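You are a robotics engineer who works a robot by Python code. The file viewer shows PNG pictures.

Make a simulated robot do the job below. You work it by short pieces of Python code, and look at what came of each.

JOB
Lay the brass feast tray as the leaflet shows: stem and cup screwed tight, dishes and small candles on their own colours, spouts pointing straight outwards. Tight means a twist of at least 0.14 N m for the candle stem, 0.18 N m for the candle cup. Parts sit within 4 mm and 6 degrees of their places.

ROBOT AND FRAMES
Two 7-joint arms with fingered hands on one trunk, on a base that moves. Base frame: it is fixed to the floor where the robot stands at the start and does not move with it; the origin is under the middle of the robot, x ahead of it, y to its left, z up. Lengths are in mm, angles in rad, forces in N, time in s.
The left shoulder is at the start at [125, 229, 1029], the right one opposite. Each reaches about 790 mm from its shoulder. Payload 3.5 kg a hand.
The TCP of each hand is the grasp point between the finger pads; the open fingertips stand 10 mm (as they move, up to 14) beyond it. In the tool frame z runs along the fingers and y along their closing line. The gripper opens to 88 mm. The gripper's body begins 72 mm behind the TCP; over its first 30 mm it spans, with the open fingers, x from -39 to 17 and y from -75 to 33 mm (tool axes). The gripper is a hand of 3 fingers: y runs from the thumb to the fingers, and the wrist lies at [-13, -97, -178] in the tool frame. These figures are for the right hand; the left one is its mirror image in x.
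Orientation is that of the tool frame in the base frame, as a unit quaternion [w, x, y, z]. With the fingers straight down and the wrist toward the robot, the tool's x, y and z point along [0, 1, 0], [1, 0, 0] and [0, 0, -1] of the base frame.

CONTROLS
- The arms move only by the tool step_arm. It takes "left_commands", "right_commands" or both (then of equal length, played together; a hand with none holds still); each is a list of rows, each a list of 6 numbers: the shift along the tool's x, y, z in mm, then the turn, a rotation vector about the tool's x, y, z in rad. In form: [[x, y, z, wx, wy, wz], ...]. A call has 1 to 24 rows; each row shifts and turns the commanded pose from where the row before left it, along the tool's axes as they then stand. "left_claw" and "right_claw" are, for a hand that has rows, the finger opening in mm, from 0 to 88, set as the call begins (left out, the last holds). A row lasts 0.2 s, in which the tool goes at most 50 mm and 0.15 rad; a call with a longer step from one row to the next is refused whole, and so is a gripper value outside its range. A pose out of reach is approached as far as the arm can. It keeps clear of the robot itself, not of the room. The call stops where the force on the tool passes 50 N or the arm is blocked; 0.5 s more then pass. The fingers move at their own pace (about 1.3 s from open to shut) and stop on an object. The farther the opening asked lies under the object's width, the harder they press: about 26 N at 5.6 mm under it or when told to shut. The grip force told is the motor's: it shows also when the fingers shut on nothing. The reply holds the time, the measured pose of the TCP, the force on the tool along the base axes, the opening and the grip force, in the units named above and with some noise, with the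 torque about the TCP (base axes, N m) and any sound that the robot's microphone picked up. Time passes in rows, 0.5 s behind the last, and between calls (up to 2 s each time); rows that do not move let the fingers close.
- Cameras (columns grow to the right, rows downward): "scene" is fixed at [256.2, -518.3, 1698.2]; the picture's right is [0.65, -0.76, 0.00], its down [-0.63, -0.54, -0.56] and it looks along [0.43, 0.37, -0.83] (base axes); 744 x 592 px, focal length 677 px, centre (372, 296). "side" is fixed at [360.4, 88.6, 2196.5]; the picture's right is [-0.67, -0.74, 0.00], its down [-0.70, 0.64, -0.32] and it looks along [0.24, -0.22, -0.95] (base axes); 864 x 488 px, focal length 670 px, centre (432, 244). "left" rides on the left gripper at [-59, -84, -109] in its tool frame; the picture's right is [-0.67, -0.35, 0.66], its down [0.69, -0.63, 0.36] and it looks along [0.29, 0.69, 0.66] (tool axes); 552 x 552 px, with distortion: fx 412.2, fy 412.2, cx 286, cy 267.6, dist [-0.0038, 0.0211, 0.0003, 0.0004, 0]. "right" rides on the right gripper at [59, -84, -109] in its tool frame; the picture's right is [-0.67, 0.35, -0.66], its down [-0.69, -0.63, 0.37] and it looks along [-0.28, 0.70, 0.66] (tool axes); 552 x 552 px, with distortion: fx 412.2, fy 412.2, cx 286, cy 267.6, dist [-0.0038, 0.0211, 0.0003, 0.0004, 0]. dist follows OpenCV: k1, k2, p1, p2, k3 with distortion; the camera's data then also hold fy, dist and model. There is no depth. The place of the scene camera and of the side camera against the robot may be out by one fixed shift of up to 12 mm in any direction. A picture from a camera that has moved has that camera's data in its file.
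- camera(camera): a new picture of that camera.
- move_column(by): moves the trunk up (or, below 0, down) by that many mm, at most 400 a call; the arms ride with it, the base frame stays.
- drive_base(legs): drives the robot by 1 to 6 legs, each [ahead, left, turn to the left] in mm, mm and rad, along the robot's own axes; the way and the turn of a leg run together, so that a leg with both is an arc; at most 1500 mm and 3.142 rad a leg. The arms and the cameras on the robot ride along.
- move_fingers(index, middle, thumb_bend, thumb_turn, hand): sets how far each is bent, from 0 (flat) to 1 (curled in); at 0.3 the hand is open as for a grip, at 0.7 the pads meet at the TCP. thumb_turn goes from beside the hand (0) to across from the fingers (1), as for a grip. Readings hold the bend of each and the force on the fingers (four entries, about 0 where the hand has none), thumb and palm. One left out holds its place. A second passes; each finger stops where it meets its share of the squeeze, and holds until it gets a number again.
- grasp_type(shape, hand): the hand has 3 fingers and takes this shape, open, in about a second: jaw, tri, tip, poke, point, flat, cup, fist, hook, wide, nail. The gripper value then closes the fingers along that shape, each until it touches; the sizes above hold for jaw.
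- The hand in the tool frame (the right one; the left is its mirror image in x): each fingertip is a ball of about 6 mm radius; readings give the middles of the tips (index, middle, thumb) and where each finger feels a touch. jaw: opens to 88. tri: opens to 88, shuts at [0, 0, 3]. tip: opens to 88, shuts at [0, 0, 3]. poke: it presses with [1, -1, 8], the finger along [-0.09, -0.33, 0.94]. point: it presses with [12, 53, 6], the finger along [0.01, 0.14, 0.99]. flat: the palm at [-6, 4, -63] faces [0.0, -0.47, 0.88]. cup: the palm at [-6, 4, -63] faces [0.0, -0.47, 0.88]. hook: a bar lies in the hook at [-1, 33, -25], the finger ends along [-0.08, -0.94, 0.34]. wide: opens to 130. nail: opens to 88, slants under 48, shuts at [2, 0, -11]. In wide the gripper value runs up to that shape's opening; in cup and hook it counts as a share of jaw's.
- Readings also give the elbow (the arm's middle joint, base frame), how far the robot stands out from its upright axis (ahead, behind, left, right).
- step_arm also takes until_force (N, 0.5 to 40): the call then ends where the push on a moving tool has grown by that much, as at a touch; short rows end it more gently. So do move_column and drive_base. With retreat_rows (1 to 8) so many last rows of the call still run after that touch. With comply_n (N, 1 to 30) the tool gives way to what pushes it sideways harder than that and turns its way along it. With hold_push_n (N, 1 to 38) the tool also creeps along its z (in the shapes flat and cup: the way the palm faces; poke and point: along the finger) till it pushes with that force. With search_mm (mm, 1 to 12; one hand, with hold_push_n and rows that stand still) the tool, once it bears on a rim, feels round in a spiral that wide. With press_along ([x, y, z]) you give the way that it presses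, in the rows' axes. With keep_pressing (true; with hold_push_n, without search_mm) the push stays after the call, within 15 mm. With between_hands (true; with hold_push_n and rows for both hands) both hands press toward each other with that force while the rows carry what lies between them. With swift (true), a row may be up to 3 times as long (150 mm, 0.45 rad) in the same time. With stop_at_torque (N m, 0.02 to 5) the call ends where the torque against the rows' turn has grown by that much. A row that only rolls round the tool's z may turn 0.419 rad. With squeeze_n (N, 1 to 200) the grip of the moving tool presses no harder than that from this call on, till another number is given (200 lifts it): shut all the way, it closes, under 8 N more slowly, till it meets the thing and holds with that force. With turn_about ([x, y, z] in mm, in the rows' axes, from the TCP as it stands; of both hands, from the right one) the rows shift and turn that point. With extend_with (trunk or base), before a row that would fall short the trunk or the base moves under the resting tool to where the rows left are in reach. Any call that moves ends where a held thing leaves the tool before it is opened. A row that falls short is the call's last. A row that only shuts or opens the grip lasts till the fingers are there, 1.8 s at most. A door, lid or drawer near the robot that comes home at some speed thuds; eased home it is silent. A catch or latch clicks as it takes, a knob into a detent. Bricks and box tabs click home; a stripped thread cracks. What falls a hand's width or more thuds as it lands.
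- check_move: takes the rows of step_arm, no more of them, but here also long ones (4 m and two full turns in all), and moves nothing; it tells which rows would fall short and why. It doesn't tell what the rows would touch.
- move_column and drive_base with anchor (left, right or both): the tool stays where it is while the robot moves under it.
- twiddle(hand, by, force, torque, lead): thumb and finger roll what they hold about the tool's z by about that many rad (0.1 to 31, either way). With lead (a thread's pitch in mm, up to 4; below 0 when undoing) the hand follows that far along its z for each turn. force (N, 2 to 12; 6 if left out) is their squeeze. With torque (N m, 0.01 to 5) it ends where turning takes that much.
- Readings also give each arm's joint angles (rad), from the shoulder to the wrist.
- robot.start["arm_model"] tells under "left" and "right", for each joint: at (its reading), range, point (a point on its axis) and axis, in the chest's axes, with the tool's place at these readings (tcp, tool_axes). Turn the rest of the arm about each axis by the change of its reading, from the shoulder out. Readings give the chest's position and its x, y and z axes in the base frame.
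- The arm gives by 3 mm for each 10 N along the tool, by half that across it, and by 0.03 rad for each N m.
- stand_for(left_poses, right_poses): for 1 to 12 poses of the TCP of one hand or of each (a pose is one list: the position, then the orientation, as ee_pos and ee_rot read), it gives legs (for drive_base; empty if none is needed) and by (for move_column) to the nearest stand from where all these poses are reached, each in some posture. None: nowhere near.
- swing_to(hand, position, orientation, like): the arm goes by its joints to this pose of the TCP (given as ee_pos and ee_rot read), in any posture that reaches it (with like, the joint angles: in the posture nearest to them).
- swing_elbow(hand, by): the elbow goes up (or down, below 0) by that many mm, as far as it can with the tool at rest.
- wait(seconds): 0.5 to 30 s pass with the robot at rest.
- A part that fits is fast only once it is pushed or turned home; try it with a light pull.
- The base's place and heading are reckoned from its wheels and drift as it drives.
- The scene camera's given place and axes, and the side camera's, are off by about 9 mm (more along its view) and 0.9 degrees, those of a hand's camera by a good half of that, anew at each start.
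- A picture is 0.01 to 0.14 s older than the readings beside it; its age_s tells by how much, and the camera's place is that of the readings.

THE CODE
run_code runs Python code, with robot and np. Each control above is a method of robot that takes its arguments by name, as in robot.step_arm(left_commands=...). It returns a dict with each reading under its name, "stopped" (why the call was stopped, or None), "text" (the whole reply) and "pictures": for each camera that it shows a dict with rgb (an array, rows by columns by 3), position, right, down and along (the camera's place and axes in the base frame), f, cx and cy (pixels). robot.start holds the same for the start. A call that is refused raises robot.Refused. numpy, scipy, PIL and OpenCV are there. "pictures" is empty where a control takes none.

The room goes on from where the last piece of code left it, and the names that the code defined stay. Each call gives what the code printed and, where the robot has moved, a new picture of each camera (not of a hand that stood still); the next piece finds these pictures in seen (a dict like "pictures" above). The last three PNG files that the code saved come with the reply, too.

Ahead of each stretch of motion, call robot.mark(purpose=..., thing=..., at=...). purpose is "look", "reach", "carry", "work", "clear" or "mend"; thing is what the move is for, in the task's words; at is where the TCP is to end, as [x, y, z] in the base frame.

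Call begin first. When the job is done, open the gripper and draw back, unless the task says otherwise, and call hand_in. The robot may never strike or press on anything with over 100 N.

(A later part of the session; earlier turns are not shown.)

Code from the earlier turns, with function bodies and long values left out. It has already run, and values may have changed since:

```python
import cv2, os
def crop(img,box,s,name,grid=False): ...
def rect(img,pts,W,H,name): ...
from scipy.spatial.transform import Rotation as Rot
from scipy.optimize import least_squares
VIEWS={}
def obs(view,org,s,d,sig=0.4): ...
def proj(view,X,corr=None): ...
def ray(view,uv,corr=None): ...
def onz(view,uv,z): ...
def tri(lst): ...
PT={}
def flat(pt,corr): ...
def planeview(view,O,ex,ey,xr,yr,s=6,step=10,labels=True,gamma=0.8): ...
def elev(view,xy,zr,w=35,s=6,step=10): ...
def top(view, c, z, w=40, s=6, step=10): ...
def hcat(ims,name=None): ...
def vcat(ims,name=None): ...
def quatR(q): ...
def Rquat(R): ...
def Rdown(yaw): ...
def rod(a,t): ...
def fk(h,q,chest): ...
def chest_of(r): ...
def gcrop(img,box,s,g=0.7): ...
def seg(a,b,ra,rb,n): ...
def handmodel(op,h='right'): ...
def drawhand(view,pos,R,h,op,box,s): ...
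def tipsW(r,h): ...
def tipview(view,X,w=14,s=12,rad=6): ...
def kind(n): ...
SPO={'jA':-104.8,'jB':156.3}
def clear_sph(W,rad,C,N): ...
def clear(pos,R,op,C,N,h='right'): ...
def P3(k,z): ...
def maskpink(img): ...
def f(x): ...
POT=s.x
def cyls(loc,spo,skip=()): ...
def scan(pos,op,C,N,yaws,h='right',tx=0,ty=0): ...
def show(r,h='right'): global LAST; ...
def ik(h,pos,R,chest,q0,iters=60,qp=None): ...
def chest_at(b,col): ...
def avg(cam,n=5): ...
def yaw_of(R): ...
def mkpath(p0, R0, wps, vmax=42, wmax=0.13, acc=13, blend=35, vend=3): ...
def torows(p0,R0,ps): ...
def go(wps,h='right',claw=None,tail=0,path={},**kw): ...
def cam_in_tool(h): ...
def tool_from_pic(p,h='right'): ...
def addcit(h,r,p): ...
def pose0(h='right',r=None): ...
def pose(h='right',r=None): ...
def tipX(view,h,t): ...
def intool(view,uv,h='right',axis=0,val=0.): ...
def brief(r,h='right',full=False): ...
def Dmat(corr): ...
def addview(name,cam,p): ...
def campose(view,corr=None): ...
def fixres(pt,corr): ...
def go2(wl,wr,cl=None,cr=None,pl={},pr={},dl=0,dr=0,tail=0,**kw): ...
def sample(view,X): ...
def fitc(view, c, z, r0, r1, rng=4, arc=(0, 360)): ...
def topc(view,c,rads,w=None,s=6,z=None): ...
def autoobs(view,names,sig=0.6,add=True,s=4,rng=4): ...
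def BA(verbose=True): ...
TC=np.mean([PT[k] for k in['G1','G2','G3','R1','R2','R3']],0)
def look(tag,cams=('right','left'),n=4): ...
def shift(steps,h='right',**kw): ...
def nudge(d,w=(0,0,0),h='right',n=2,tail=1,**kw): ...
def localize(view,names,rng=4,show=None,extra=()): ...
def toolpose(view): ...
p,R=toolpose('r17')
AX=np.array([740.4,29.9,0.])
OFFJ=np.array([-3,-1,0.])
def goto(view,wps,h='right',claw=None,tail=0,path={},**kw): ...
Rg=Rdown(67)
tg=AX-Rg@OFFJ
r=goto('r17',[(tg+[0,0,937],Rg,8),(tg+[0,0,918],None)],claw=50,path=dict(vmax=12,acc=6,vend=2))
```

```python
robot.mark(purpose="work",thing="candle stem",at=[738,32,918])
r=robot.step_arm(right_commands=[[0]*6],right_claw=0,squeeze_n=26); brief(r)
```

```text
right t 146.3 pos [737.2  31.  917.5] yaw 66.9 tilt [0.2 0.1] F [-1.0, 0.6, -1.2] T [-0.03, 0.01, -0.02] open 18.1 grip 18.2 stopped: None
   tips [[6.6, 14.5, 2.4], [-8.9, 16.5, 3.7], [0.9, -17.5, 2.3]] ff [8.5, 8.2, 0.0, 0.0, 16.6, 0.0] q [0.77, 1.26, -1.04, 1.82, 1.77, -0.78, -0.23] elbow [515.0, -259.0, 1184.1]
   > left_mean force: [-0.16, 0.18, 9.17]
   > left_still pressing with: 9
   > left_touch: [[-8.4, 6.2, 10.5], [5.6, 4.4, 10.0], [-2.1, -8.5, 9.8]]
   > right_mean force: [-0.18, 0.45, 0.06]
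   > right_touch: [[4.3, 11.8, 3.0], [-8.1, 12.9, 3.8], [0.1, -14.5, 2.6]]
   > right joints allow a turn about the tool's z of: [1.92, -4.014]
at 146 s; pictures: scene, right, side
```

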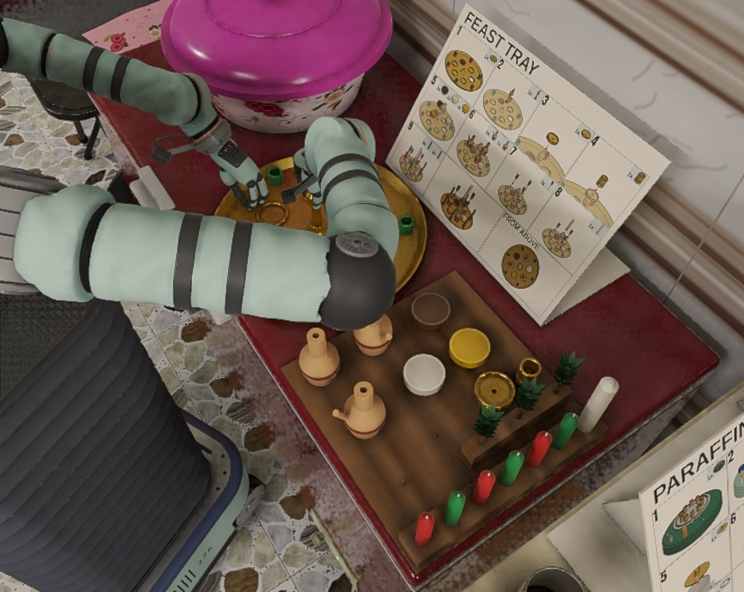

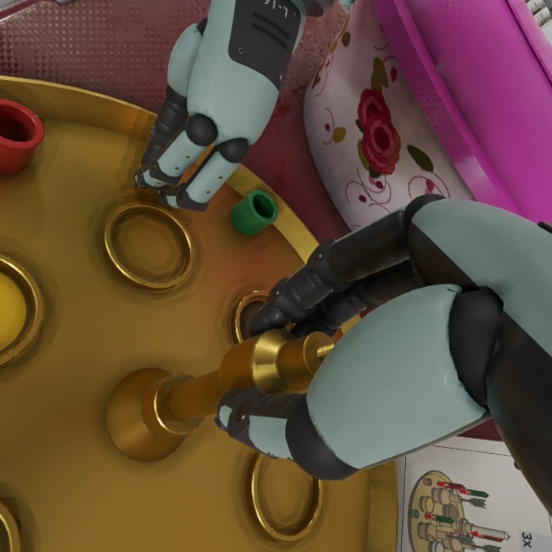

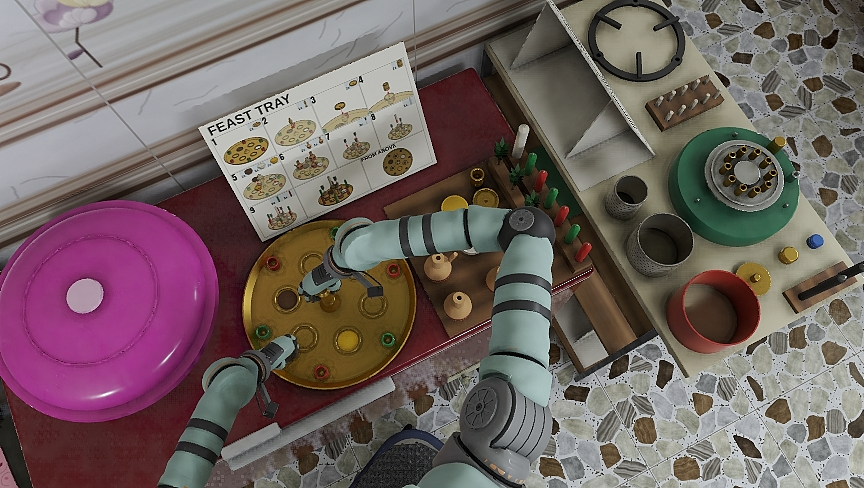

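```python
r=robot.step_arm(right_commands=[[0,0,0,0,0,0.04]]*22,stop_at_torque=0.2,turn_about=[-1.5,-1,0]); brief(r)
```

```text
right t 149.9 pos [739.6  39.3 919.6] yaw 46.4 tilt [0.3 0.4] F [2.8, 11.6, 0.2] T [0.04, 0.03, 0.16] open 4.0 grip 25.8 stopped: stopped in row 10 (right hand): the torque grew by the amount asked; the commanded pose is now the measured one
   tips [[5.1, 6.3, 2.9], [-10.2, 9.9, 4.2], [6.5, 2.2, -3.1]] ff [0.1, 11.0, 0.0, 0.0, 0.1, 0.0] q [0.72, 1.26, -1.02, 1.95, 1.25, -0.78, 0.53] elbow [512.8, -260.7, 1180.4]
   > left_still pressing with: 9
   > left_touch: [[-9.1, 8.2, 10.0], -, [-3.0, -9.5, 11.2]]
   > right_touch: [-, [-12.1, 5.6, 3.3], -]
   > right joints allow a turn about the tool's z of: [1.571, -4.363]
   > stopped in row 10 (right hand): the torque grew by the amount asked; the commanded pose is now the measured one
at 150 s; pictures: scene, right, side
```

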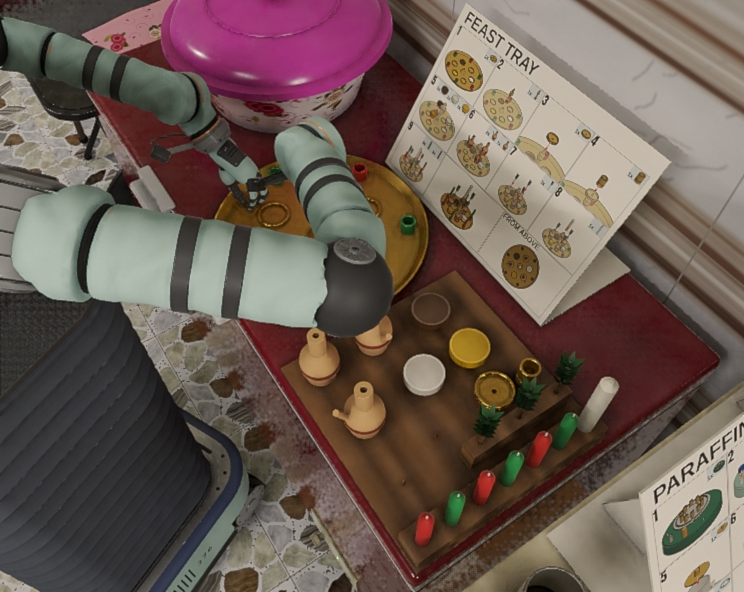

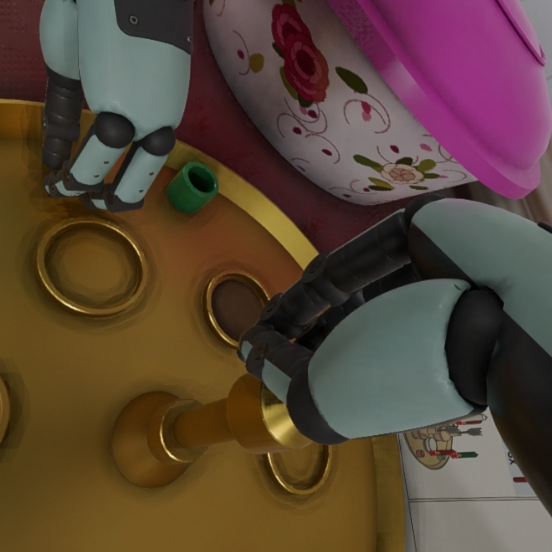

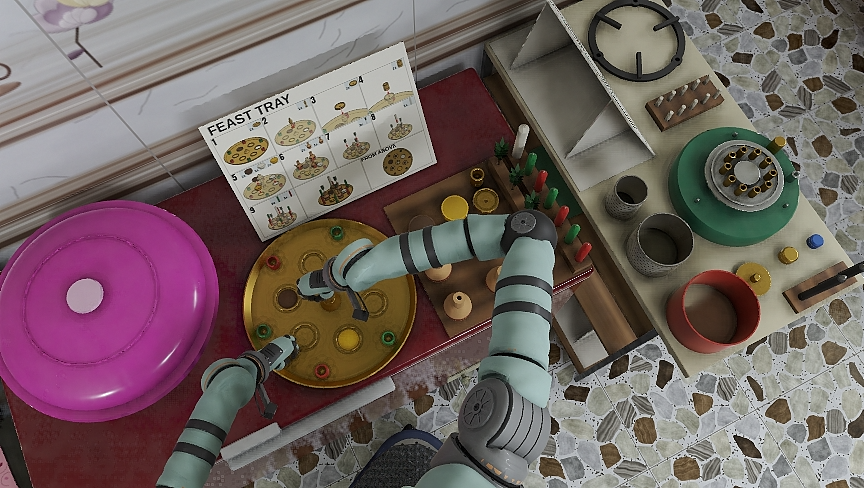

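```python
robot.mark(purpose="mend",thing="candle stem",at=[738,30,918])
r=robot.step_arm(right_commands=[[0]*6],right_claw=48); brief(r)
look('19',['right','left','scene','side'])
TRAY=['G1','G2','G3','R1','R2','R3','rB','rP','rW','rWY','rY','rYB','stud']
PT0={k:v.copy() for k,v in PT.items()}
def patch(view,c,z,w,s=2):
    g=np.arange(-w,w,1/s); X=np.stack(np.broadcast_arrays(c[0]+g[None,:],c[1]+g[:,None],z),-1).astype(float); return sample(view,X)
def match(ref,cur,c,z,w=17,rng=9,s=3,c0=None):
    c0=c if c0 is None else c0
    a=patch(ref,c,z,w,s); b=patch(cur,c0,z,w+rng,s); m=cv2.matchTemplate(b,a,cv2.TM_CCOEFF_NORMED); j,i=np.unravel_index(m.argmax(),m.shape)
    def sub(v): return 0 if len(v)<3 else 0.5*(v[0]-v[2])/(v[0]-2*v[1]+v[2]-1e-12)
    return np.array([(i+sub(m[j,max(i-1,0):i+2]))/s-rng,(j+sub(m[max(j-1,0):j+2,i]))/s-rng])+c0[:2]-c[:2],m.max()
def trayshift(tag,names=TRAY[:12],thr=0.93):
    A=[];B=[];used=[]
    for ref,cur in(('scene0','sc'+tag),('side0','sd'+tag)):
        for k in names:
            d,q=match(ref,cur,PT0[k],PT0[k][2],14 if k[0]!='r' else 27,c0=PT[k])
            if q>thr: A.append(PT0[k][:2]);B.append(PT0[k][:2]+d);used.append(cur[:2]+k)
    A=np.array(A);B=np.array(B); c=PT0['stud'][:2]
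    def f(x): return ((A-c)@np.array([[np.cos(x[2]),np.sin(x[2])],[-np.sin(x[2]),np.cos(x[2])]])+c+x[:2]-B).ravel()
    s=least_squares(f,[0,0,0],loss='soft_l1',f_scale=.3); x=s.x
    for k in TRAY: PT[k]=np.r_[(PT0[k][:2]-c)@np.array([[np.cos(x[2]),np.sin(x[2])],[-np.sin(x[2]),np.cos(x[2])]])+c+x[:2],PT0[k][2]]
    global TC; TC=np.mean([PT[k] for k in TRAY[:6]],0)
    print('tray shift',x[:2],'turn %.2f'%np.degrees(x[2]),'rms %.2f'%np.sqrt(np.mean(s.fun**2)),used,'centre',TC)
trayshift('19')
localize('r19',['G1','rYB','rB']); print(toolpose('r19')[0])
hcat([elev('l19',TC,(825,945),30,7,5),gcrop(VIEWS['r19']['rgb'],(60,260,360,500),3.6)],'a.png')
```

```text
right t 151.9 pos [738.8  39.6 917.9] yaw 46.4 tilt [0.2 0.5] F [0.0, 0.5, 1.3] T [0.0, 0.0, -0.01] open 47.6 grip 0.1 stopped: None
   tips [[5.2, 30.2, 4.2], [-10.2, 29.7, 4.0], [-0.1, -30.5, 1.5]] ff [0.0, 0.0, 0.0, 0.0, 0.1, 0.1] q [0.73, 1.26, -1.02, 1.94, 1.25, -0.78, 0.53] elbow [512.3, -259.9, 1182.6]
   > left_mean force: [-0.96, 0.88, 9.9]
   > left_still pressing with: 9
   > left_touch: [[-8.6, 9.3, 10.3], [5.9, 5.2, 10.2], [-3.3, -11.8, 10.0]]
   > right_mean force: [1.35, 3.22, -0.51]
   > right joints allow a turn about the tool's z of: [1.571, -4.363]
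tray shift [ 2.4 -2.4] turn -0.08 rms 0.00 ['scG2'] centre [742.9  27.6 847.5]
loc r19 [ 0.2 -0.7  1.1] [0.02, -0.03, -0.06] res px [0.6 0.4 0.3]
[739.1  38.8 919.1]
at 152 s; pictures: scene, right, side, a.png
```

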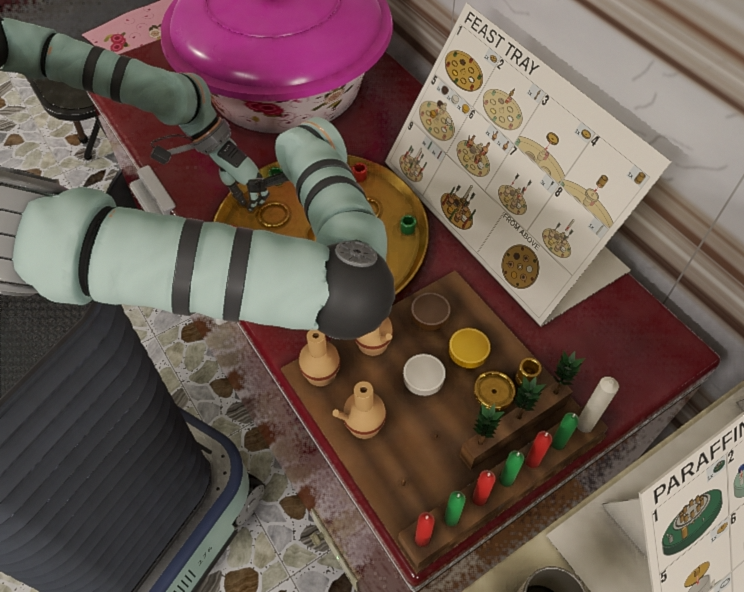

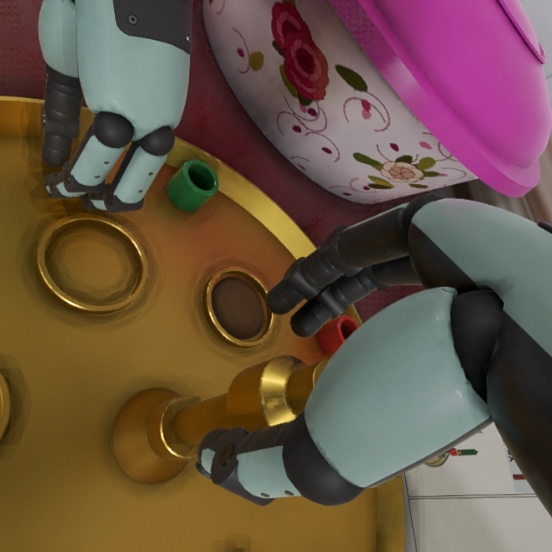

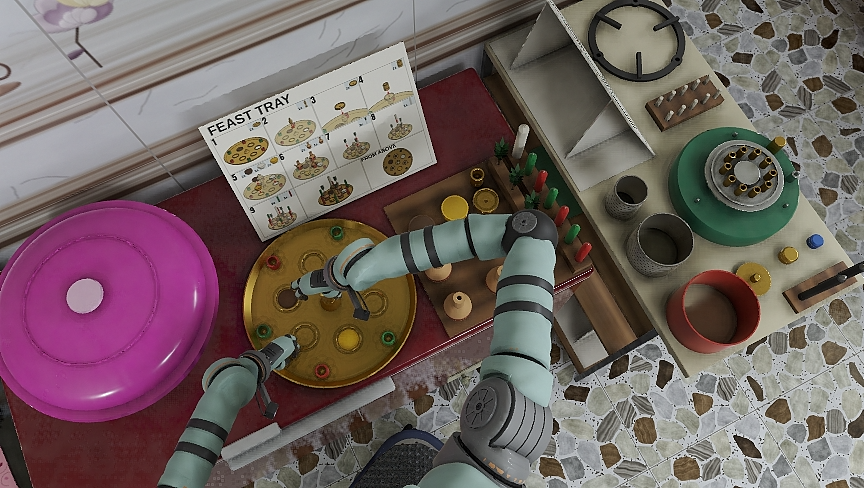

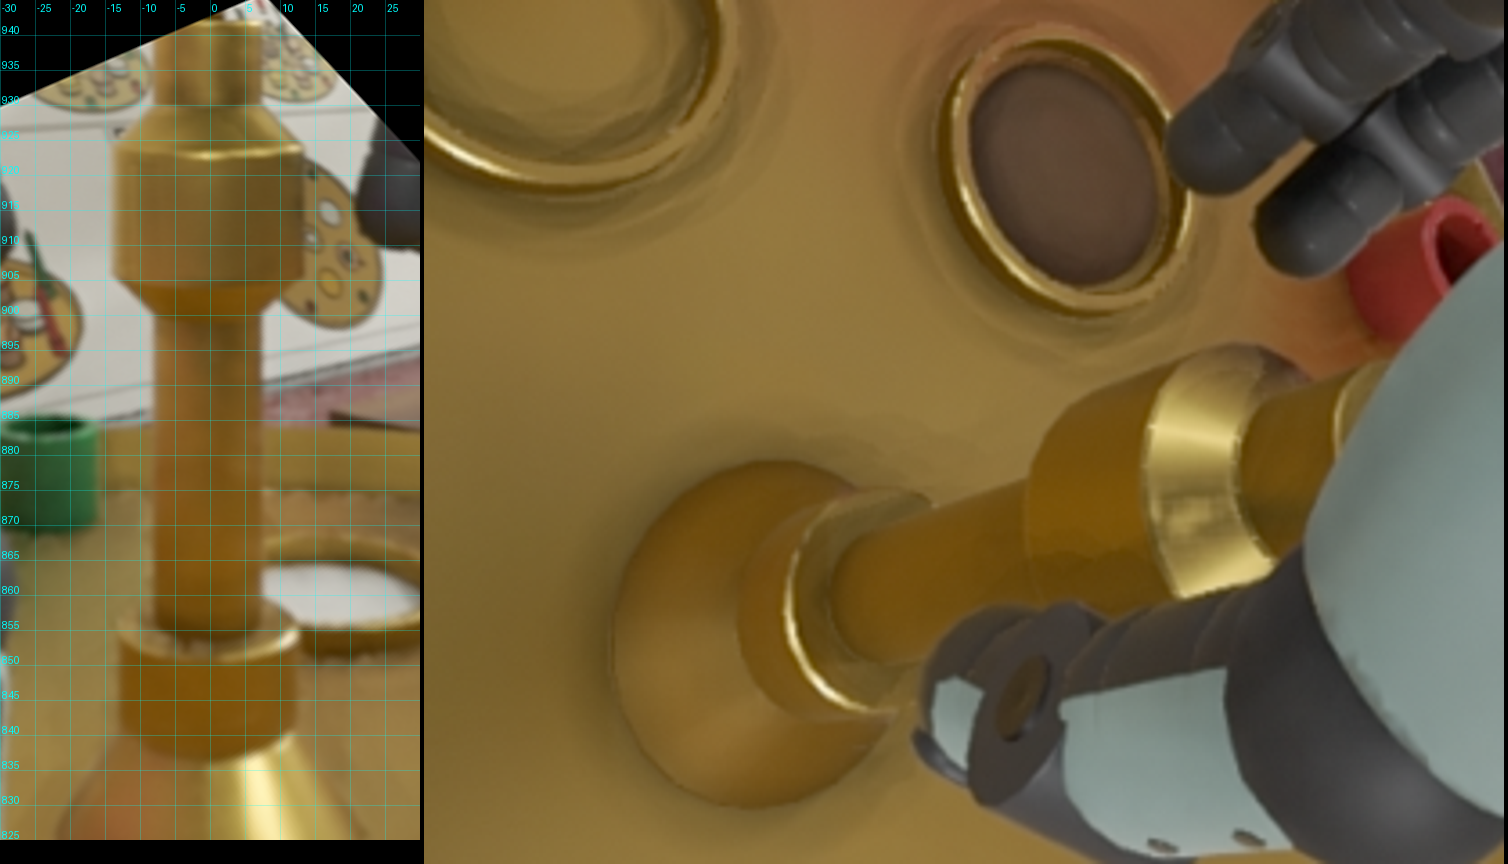

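```python
trayshift('19',thr=0.8)
localize('r19',['G1','rYB','rB'])
Rg=Rdown(50); tg=np.r_[TC[:2],0]-Rg@np.array([-3,-1,0.])
r=goto('r19',[(tg+[0,0,917],Rg)],path=dict(vmax=6,acc=4,vend=2),tail=1)
look('20',['right']); localize('r20',['G1','rYB','rB']); print(toolpose('r20')[0],tg)
robot.mark(purpose="work",thing="candle stem",at=[float(tg[0]),float(tg[1]),917])
r=robot.step_arm(right_commands=[[0]*6],right_claw=0,squeeze_n=20); brief(r)
def short(r,h='right'):
    p,R=pose0(h,r); print('pos',p,'yaw %.1f'%yaw_of(R),'F',r[h+'_ft_force'],'T',r[h+'_wrist_torque'],'open',r[h+'_opening'],'grip',r[h+'_gripper_force'],'ff',r[h+'_finger forces'],'\n     tips',r[h+'_fingertips'],[l for l in r['text'].split('\n') if l.startswith(h+'_touch') or 'sound' in l or 'heard' in l],r['stopped'])
r=robot.step_arm(right_commands=[[0,0,0,0,0,0.03]]*3); short(r)
```

```text
tray shift [ 1.7 -3.3] turn 0.30 rms 0.14 ['scG2', 'sdG3', 'sdR3', 'sdrY'] centre [742.2  26.8 847.5]
loc r19 [-0.8 -1.2  0.8] [-0.01, -0.02, 0.0] res px [0.5 0.6 0.3]
right t 153.2 pos [739.9  25.7 917.9] yaw 49.5 tilt [0.1 0.1] F [0.3, 0.3, 0.4] T [-0.03, -0.01, -0.01] open 47.5 grip 0.1 stopped: None
   tips [[5.2, 30.2, 4.2], [-10.2, 29.7, 4.0], [-0.1, -30.5, 1.5]] ff [0.1, 0.0, 0.0, 0.0, 0.0, 0.0] q [0.73, 1.29, -1.04, 1.92, 1.36, -0.74, 0.36] elbow [512.5, -261.8, 1186.9]
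   > left_still pressing with: 9
   > left_touch: [[-8.9, 7.6, 10.4], -, [-3.9, -10.4, 9.9]]
   > right joints allow a turn about the tool's z of: [1.745, -4.363]
loc r20 [-0.6 -0.6  0. ] [0.0, 0.0, 0.02] res px [0.6 0.6 0.2]
[739.3  25.1 917.9] [740.5  29.5   0. ]
right t 155.2 pos [739.6  26.2 917.4] yaw 49.5 tilt [0.1 0.1] F [-0.9, 1.1, 0.5] T [0.01, 0.02, 0.03] open 22.5 grip 13.7 stopped: None
   tips [[5.4, 18.0, 3.2], [-9.9, 18.5, 2.5], [0.1, -16.3, 2.1]] ff [8.8, 4.7, 0.1, 0.1, 12.4, 0.1] q [0.73, 1.29, -1.04, 1.92, 1.36, -0.74, 0.36] elbow [512.5, -261.8, 1186.9]
   > left_mean force: [-1.36, 1.16, 9.36]
   > left_still pressing with: 9
   > left_touch: [[-9.5, 8.3, 10.4], -, [-3.0, -11.6, 9.8]]
   > right_mean force: [0.17, 0.56, 0.11]
   > right_touch: [[3.4, 15.9, 2.9], [-8.3, 13.7, 3.6], [0.4, -11.6, 1.5]]
   > right joints allow a turn about the tool's z of: [1.745, -4.363]
pos [740.4  27.1 917.3] yaw 44.8 F [-1.0, 1.6, -0.3] T [0.02, -0.02, 0.06] open 21.6 grip 20.4 ff [11.7, 6.2, 0.0, 0.1, 15.9, 0.0] 
     tips [[5.8, 17.2, 3.0], [-9.9, 18.5, 2.5], [0.1, -16.3, 2.1]] ['right_touch: [[4.6, 13.4, 3.1], [-7.7, 15.0, 3.2], [-0.3, -11.9, 2.0]]'] None
at 156 s; pictures: scene, right, side
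```

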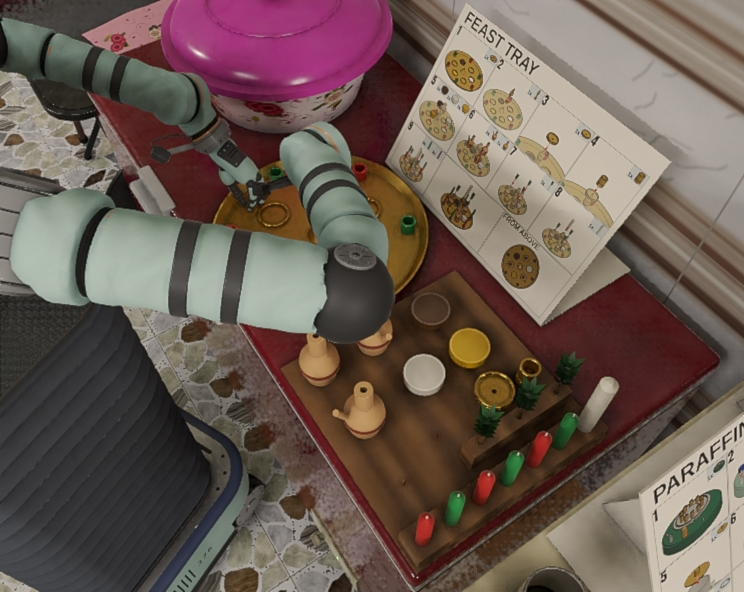

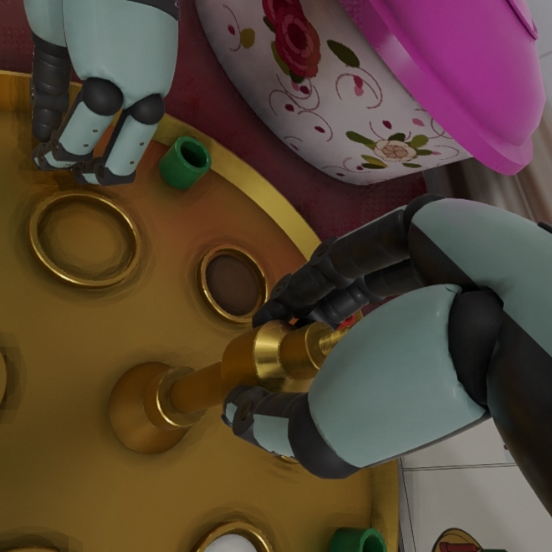

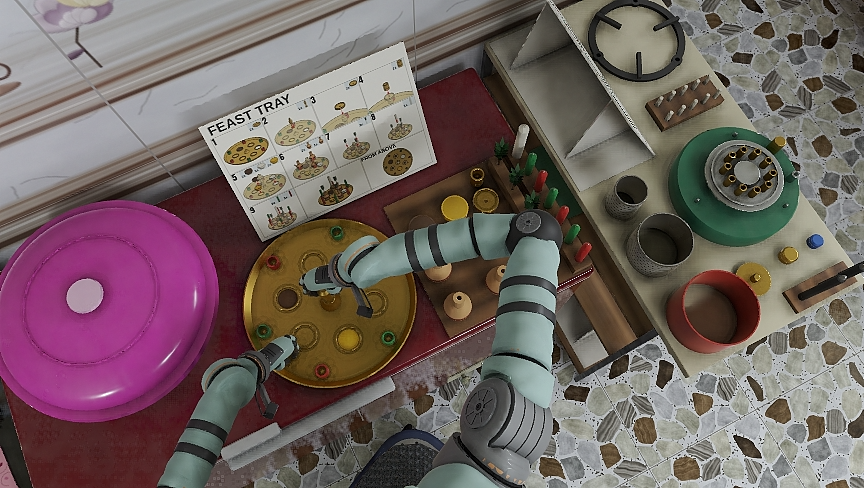

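```python
for i in range(6):
    r=robot.step_arm(right_commands=[[0,0,0,0,0,0.03]]*2); short(r)
    t=np.array(r['right_fingertips'])
    if r['right_wrist_torque'][2]>0.185 or abs(t[2,0])>3.5 or np.linalg.norm(r['right_ft_force'][:2])>6 or r['right_opening']<17: break
```

```text
pos [739.9  27.7 917.2] yaw 41.2 F [-3.7, 1.2, 1.1] T [0.05, 0.0, 0.11] open 20.8 grip 19.6 ff [12.8, 6.4, 0.0, 0.0, 17.3, 0.0] 
     tips [[5.7, 16.3, 3.1], [-9.9, 18.5, 2.5], [-0.9, -17.0, 1.8]] ['right_touch: [[3.9, 14.1, 2.8], [-8.4, 14.8, 2.9], [-2.1, -11.6, 1.1]]'] None
pos [739.7  28.  917.2] yaw 37.9 F [-1.2, 1.0, 0.7] T [0.05, 0.0, 0.16] open 20.4 grip 20.2 ff [13.7, 6.5, 0.1, 0.1, 16.7, 0.1] 
     tips [[5.7, 16.3, 3.1], [-9.9, 18.5, 2.5], [-2.3, -16.0, 2.1]] ['right_touch: [[3.9, 13.7, 2.2], [-6.3, 15.0, 3.6], [-2.0, -12.6, 1.5]]'] None
pos [739.8  28.2 917.4] yaw 35.0 F [-1.3, 1.9, -0.6] T [0.03, -0.06, 0.22] open 20.5 grip 19.9 ff [14.2, 5.9, 0.0, 0.1, 16.1, 0.0] 
     tips [[5.7, 16.3, 3.1], [-9.9, 18.5, 2.5], [-2.3, -16.0, 2.1]] ['right_touch: [[4.2, 14.6, 3.3], [-7.2, 14.6, 3.6], [-2.1, -12.3, 1.9]]'] None
at 159 s; pictures: scene, right, side
```

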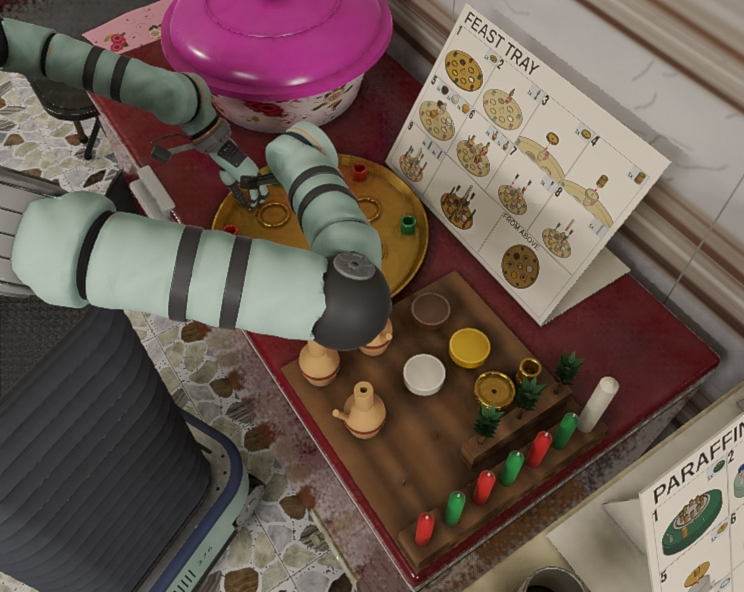

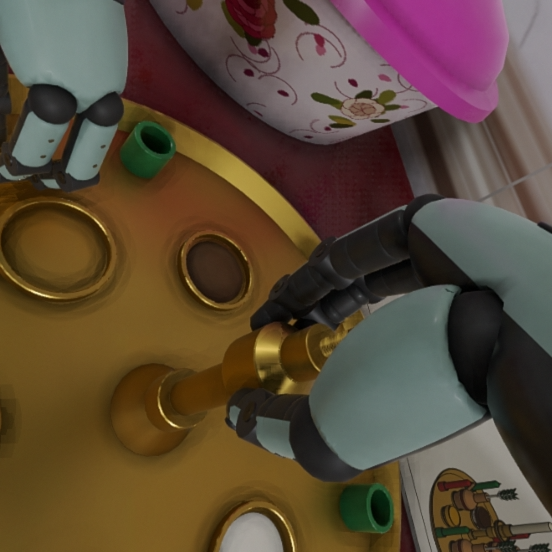

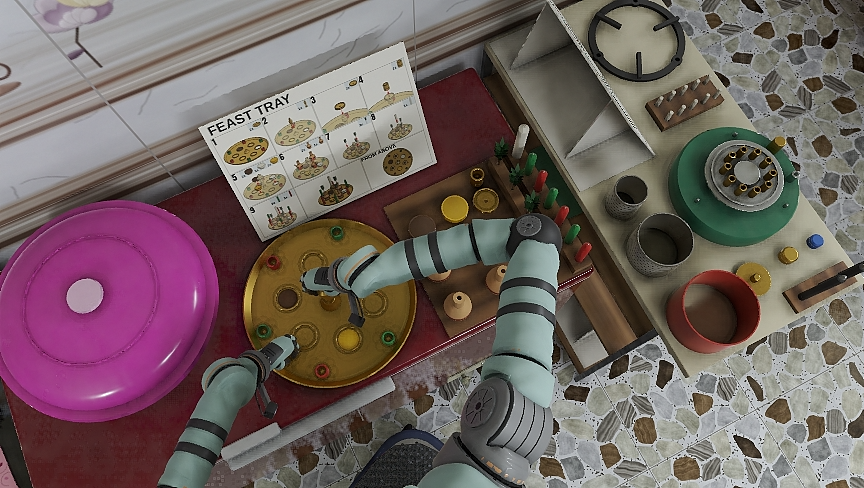

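```python
ZB=float(np.mean([PT['bc1'][2],PT['bc2'][2]])); print('board',ZB,{k:PT[k].round(1).tolist() for k in['pan','cup','dB','dW','dY','jA','jB','jP','s1','s2','s3','big','c1','c6','rB','G1']})
A_,t_=Dmat(None); POT[:2]+=[12,4]
LOC={n:np.array([PT[n][0],PT[n][1],ZB]) for n in ['pan','cup','dB','dW','dY','jA','jB','jP','s1','s2','s3','big','c1','c2','c3','c4','c5','c6']}
LOC['stem']=np.r_[TC[:2],841.]
SHAPE={'right':'jaw'}
_hm=handmodel
def handmodel(op,h='right'):
    S=_hm(op,h)
    if SHAPE.get(h)=='tip':
        S[4:11,0]-=np.linspace(2,5,7); S[11:22]=np.array(seg([-15,25,-62],[-11,28,-22],9,8,4)+seg([-11,28,-22],[-8,3,-27],7,7,7))
    return S
for shp in['jaw','tip']:
    SHAPE['right']=shp; print(shp)
    C,N=cyls(LOC,SPO,['pan']); scan(LOC['pan']+[0,0,14],64,C,N,range(-85,-25,6))
    C,N=cyls(LOC,SPO,['pan','cup']); scan(LOC['cup']+[0,0,29],42,C,N,range(-85,-15,6))
SHAPE['right']='jaw'
def clearpath(p0,R0,ps,op,skip=(),h='right',held=None,n=3):
    C,N=cyls(LOC,SPO,skip); worst=(1e9,); prev=(p0,R0)
    for i,(p,R) in enumerate(ps):
        for t in np.linspace(1/n,1,n):
            pp=prev[0]+(p-prev[0])*t; RR=Rot.from_rotvec(t*Rot.from_matrix(R@prev[1].T).as_rotvec()).as_matrix()@prev[1]
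            c=clear(pp,RR,op,C,N,h)
            if c[0]<worst[0]: worst=(round(c[0],1),c[1],'sph%d'%c[2],'row',i)
            if held is not None:
                c=clear_sph(pp+held[:,:3]@RR.T,held[:,3],C,N)
                if c[0]<worst[0]: worst=(round(c[0],1),c[1],'held','row',i)
        prev=(p,R)
    return worst
def test(wps,op,skip=(),h='right',held=None,path={},start=None):
    p0,R0=start or pose(h); ps=mkpath(p0,R0,wps,**path); rows=torows(p0,R0,ps)
    print(len(rows),'rows; clear',clearpath(p0,R0,ps,op,skip,h,held))
    if start is None:
        if len(rows)>24: rows=torows(p0,R0,ps[1::2]+[ps[-1]])
        print(robot.check_move(**{h+'_commands':rows})['text'])
pn=LOC['pan']
test([([740,28,1000],Rdown(30),40),([pn[0],pn[1]+20,1020],Rdown(-58),70),([pn[0],pn[1],900],Rdown(-58))],64,skip=['stem','pan'])
```

```text
board 830.2373475051184 {'pan': [687.6, -365.5, 842.0], 'cup': [739.5, -386.7, 864.8], 'dB': [729.0, -217.8, 856.8], 'dW': [639.0, -277.3, 856.8], 'dY': [715.9, -299.9, 856.7], 'jA': [639.0, -181.2, 936.2], 'jB': [534.2, -258.2, 936.2], 'jP': [552.0, -157.4, 936.3], 's1': [600.7, -401.7, 872.4], 's2': [662.9, -418.5, 872.2], 's3': [725.9, -436.0, 872.2], 'big': [719.2, -488.4, 982.1], 'c1': [461.1, -418.5, 945.7], 'c6': [673.1, -475.9, 945.7], 'rB': [805.7, 90.4, 830.3], 'G1': [779.5, 168.9, 847.6]}
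jaw
-85:-7(srack,16) -79:-7(srack,16) -73:-6(srack,16) -67:-4(srack,16) -61:-2(srack,16) -55:0(srack,16) -49:-1(cup,6) -43:-4(cup,6) -37:-6(cup,7) -31:-8(cup,7)
-85:-10(s3,13) -79:-10(s3,13) -73:-8(s3,13) -67:-5(s3,12) -61:-3(s3,37) -55:-2(s3,37) -49:-1(s3,37) -43:0(s3,37) -37:2(s3,36) -31:1(s2,56) -25:-2(s2,57) -19:-9(s2,57)
tip
-85:-3(srack,5) -79:-1(srack,5) -73:1(srack,5) -67:4(srack,5) -61:5(s2,37) -55:5(cup,6) -49:1(cup,6) -43:-2(cup,6) -37:-5(cup,6) -31:-7(cup,7)
-85:-2(s3,12) -79:-2(s3,12) -73:-3(s3,37) -67:-3(s3,37) -61:-3(s3,37) -55:-2(s3,37) -49:-1(s3,37) -43:0(s3,37) -37:2(s3,36) -31:1(s2,56) -25:-2(s2,57) -19:-9(s2,57)
20 rows; clear (np.float64(6.6), 's2', 'sph37', 'row', 19)
every row is in reach
right fingertips at the last pose, as now bent (base frame): [[699.0, -377.0, 899.0], [687.0, -386.0, 900.0], [675.0, -354.0, 900.0]]
at 159 s; pictures: scene, side
```

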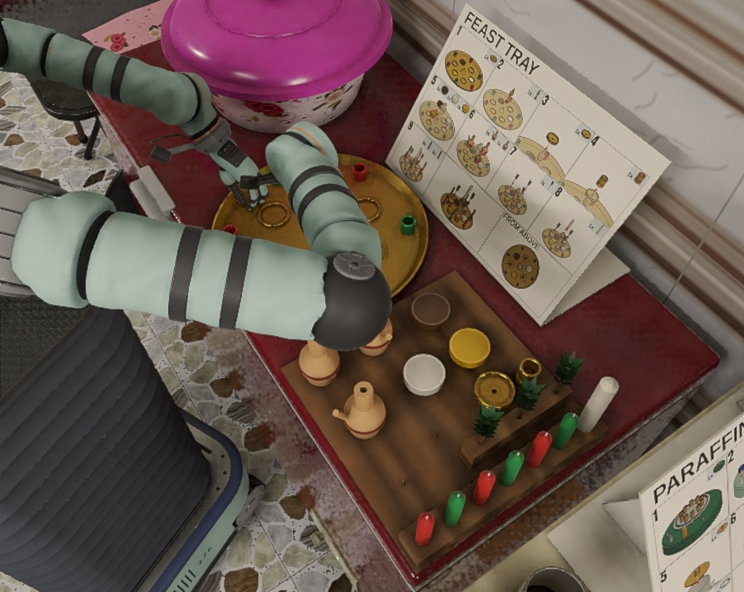

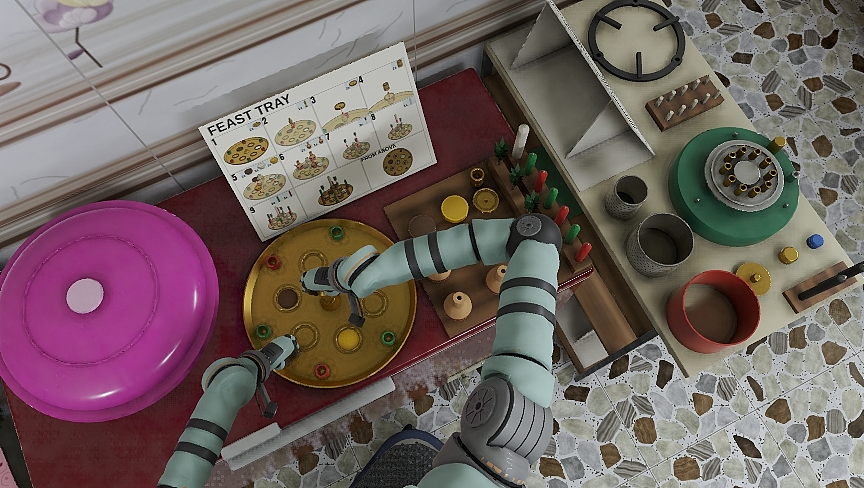

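```python
def go(wps,h='right',claw=None,tail=0,head=0,path={},start=None,**kw):
    p0,R0=start or pose(h); rows=[[0.]*6]*head+torows(p0,R0,mkpath(p0,R0,wps,**path))+[[0.]*6]*tail
    if claw is not None: kw[h+'_claw']=claw
    while rows:
        r=robot.step_arm(**{h+'_commands':rows[:24]},**kw); rows=rows[24:]
        if r['stopped']: break
    brief(r,h); return r
robot.mark(purpose="reach",thing="drip pan",at=[float(pn[0]),float(pn[1]),845])
r=go([([740,28,1005],Rdown(30),40),([pn[0],pn[1]+5,1000],Rdown(-59))],claw=55,head=3)
r=robot.grasp_type(shape='tip',hand='right'); SHAPE['right']='tip'; brief(r)
look('21',['right'])
gcrop(VIEWS['r21']['rgb'],(0,0,552,552),2.5,0.8).save('a.png')
```

```text
right t 164.5 pos [ 684.2 -362.5 1003.1] yaw -59.3 tilt [-0.  -0.1] F [-0.6, -0.6, 0.0] T [0.02, -0.03, -0.03] open 53.7 grip 0.0 stopped: None
   tips [[5.3, 32.5, 4.8], [-9.0, 34.0, 3.1], [0.3, -34.5, 1.7]] ff [0.0, 0.0, 0.0, 0.0, 0.0, 0.1] q [0.38, 1.99, -0.94, 1.87, 1.31, -1.02, 2.07] elbow [393.0, -303.0, 1352.5]
   > left_still pressing with: 9
   > left_touch: [[-7.1, 8.2, 10.3], -, [-2.5, -11.0, 9.7]]
   > right joints allow a turn about the tool's z of: [0.873, -0.698]
right t 165.4 pos [ 684.4 -362.3 1003.1] yaw -59.3 tilt [-0.  -0.1] F [0.3, -0.1, -0.3] T [-0.01, 0.0, 0.02] open 87.9 grip 0.1 stopped: None
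   tips [[0.1, 48.8, 2.0], [-8.4, -3.7, -35.4], [-0.4, -49.3, 0.6]] ff [0.0, 0.1, 0.0, 0.0, 0.0, 0.1] q [0.38, 1.99, -0.94, 1.87, 1.3, -1.02, 2.07] elbow [393.0, -303.0, 1352.5]
   > left_still pressing with: 9
   > left_touch: [[-8.0, 7.6, 10.8], -, [-3.1, -10.8, 9.6]]
at 165 s; pictures: scene, right, side, a.png
```

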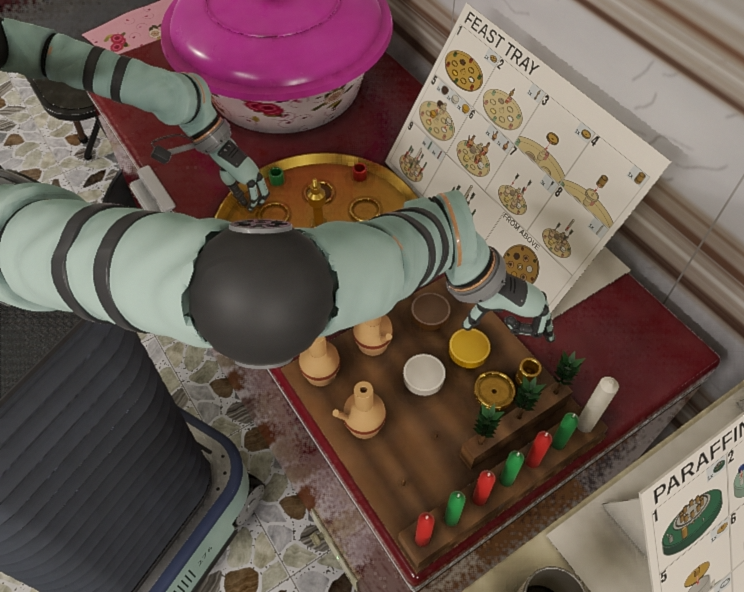

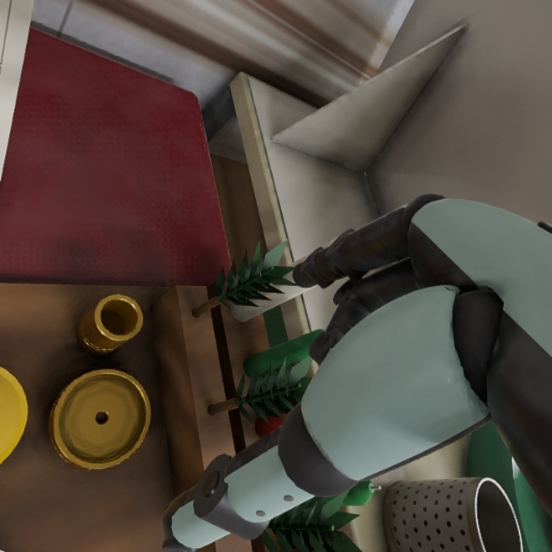

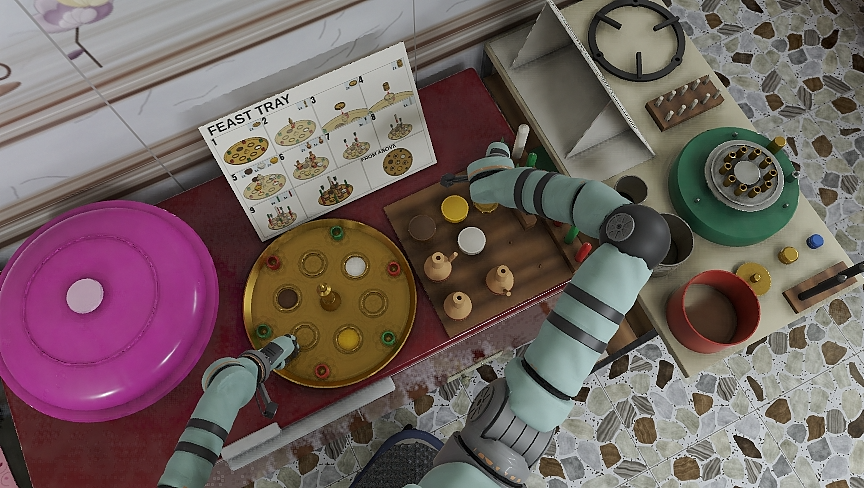

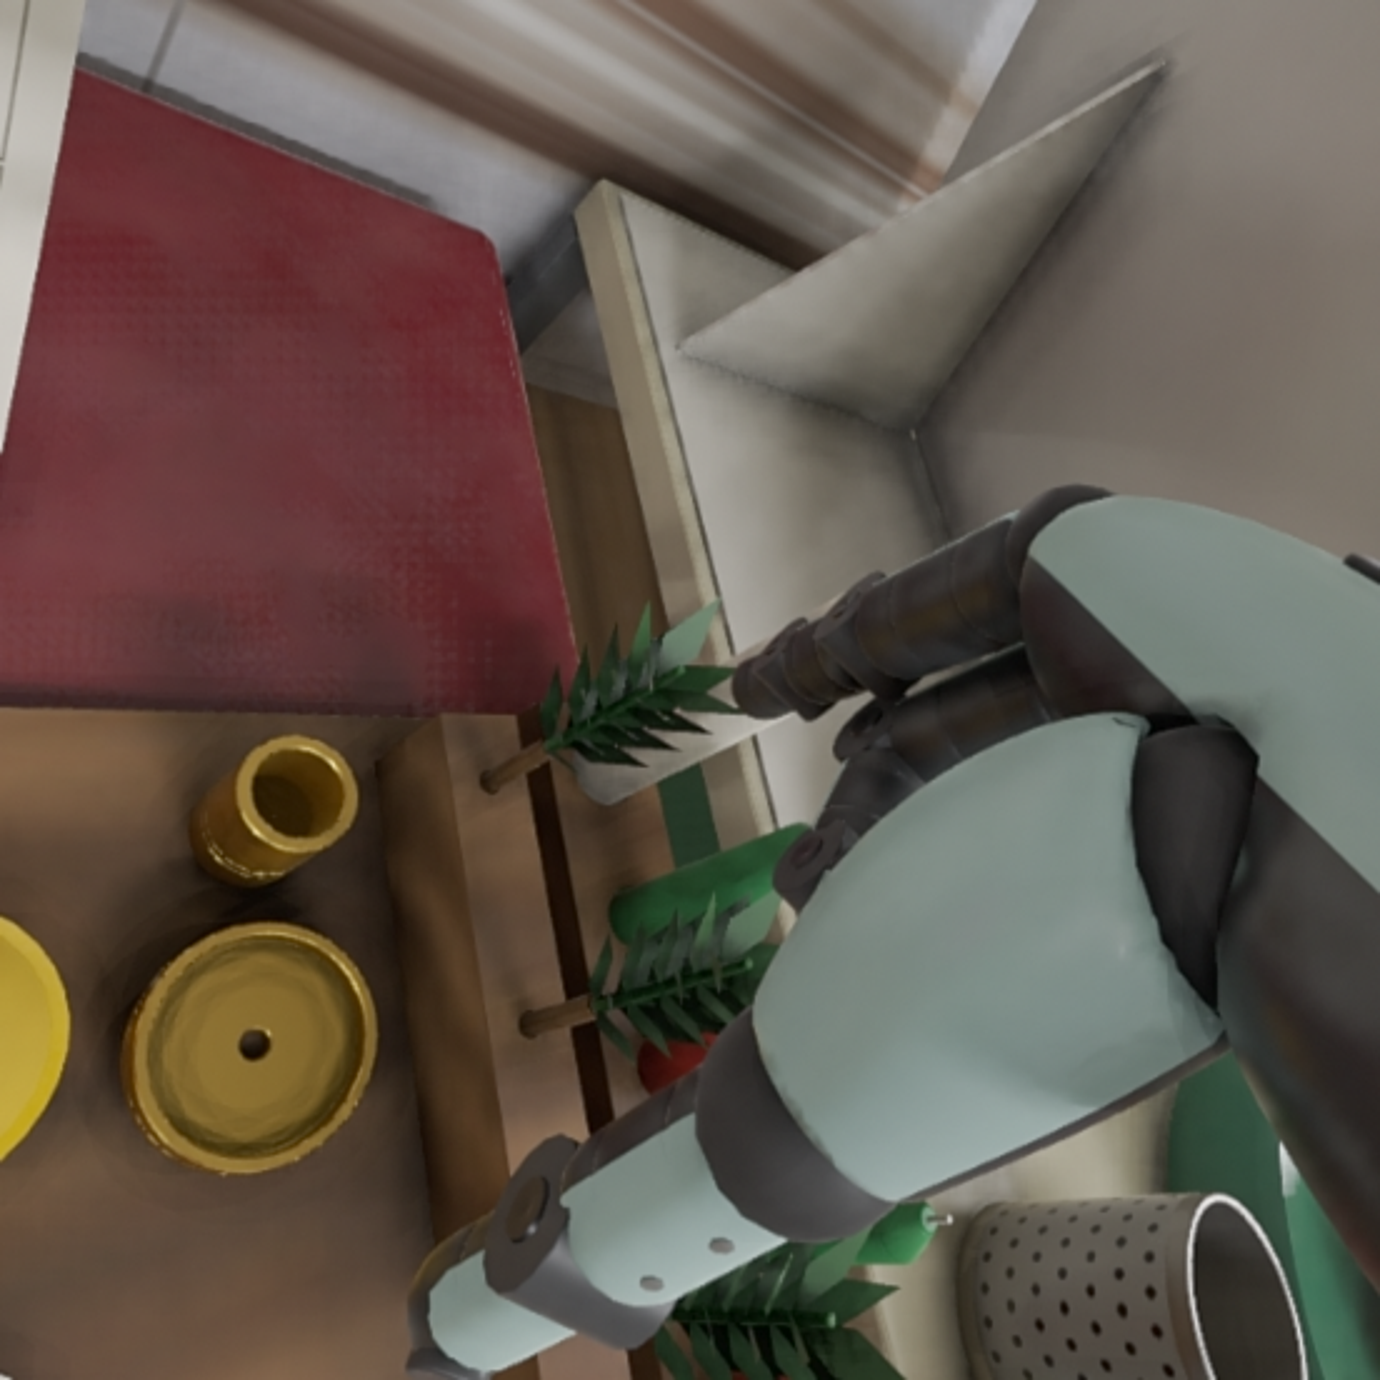

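```python
PT.update({k:v.copy() for k,v in PT0.items()})
autoobs('r17',['G1','rYB','rP']); autoobs('r14',['G1','R1','rB'])
obs('r21',(0,0),2.5,dict(pan=(255,1044),cup=(298,793),s3=(490,783),s2=(529,1024)),0.7)
print([ (k,proj('r21',PT[k])*2.5) for k in['c3','c4','c5','pan','cup','s2','s3']])
s=BA(); PT0={k:v.copy() for k,v in PT.items()}
look('21',['scene','side']); trayshift('21',thr=0.8)
print({k:PT[k].round(1).tolist() for k in['pan','cup','s2','s3','bc1','dW']})
hcat([elev('r1',PT['pan'],(805,885),35,7,5),elev('right0',PT['pan'],(805,885),35,7,5),top('r21',PT['pan'],847,38,7,5)],'a.png')
hcat([elev('r21',PT['s3'],(860,990),25,7,5),elev('r21',PT['s2'],(860,990),25,7,5),elev('r21',PT['cup'],(790,920),25,7,5)],'b.png')
```

```text
r17 G1 [0.  0.1] | r17 rYB [-0.1 -0.1] | r17 rP [0.1 0.1] | 
r14 G1 [-0.1 -0.1] | r14 R1 [0.1 0. ] | r14 rB [0.1 0. ] | 
[('c3', array([1004.7, 1448. ])), ('c4', array([ 943.6, 1222. ])), ('c5', array([ 889.8, 1019.5])), ('pan', array([ 251.1, 1045.3])), ('cup', array([294.6, 794.4])), ('s2', array([ 527.4, 1025.2])), ('s3', array([489.6, 782.2]))]
scene [ 2.  -0.2 -9. ] [-0.02, -0.69, -0.39]
side [ 2.1  4.3 -1.9] [-0.31, 0.02, -0.26]
left [-2.8 -2.4  9.5] [0.31, -0.02, -0.14]
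right [ 4.3 -4.7  6.4] [0.51, 0.2, 0.38]
D [1.3 0.5] 0.17 rms 0.6 {'left0': [-0.0, 0.7, 0.2], 'right0': [-0.3, 0.4, 0.2], 'r1': [0.3, -0.3, -0.1], 'r2': [0.2, -0.7, -0.1], 'r4': [0.1, 0.5, -0.0], 'r5': [0.5, 1.0, 0.3], 'r6': [-0.3, -0.7, -0.5], 'l6': [-0.1, -1.1, 0.2], 'r17': [-0.0, 0.3, -0.1], 'r14': [-0.1, 0.3, 0.1], 'r21': [0.1, 0.2, 0.1]}
  big side0 stem [ 0.7 -1. ]
  big r1 s1 [-1.8 -0.1]
  big r4 dW [ 0.1 -2. ]
tray shift [ 1.7 -3.5] turn 0.24 rms 0.20 ['scG1', 'sdG2', 'sdG3', 'sdR2', 'sdR3', 'sdrB', 'sdrW', 'sdrY'] centre [742.4  26.  847.2]
{'pan': [687.6, -366.4, 841.7], 'cup': [739.6, -387.6, 864.5], 's2': [663.1, -419.3, 871.6], 's3': [725.9, -436.6, 871.6], 'bc1': [827.3, -192.2, 829.9], 'dW': [639.0, -278.1, 856.5]}
at 165 s; pictures: a.png, b.png
```

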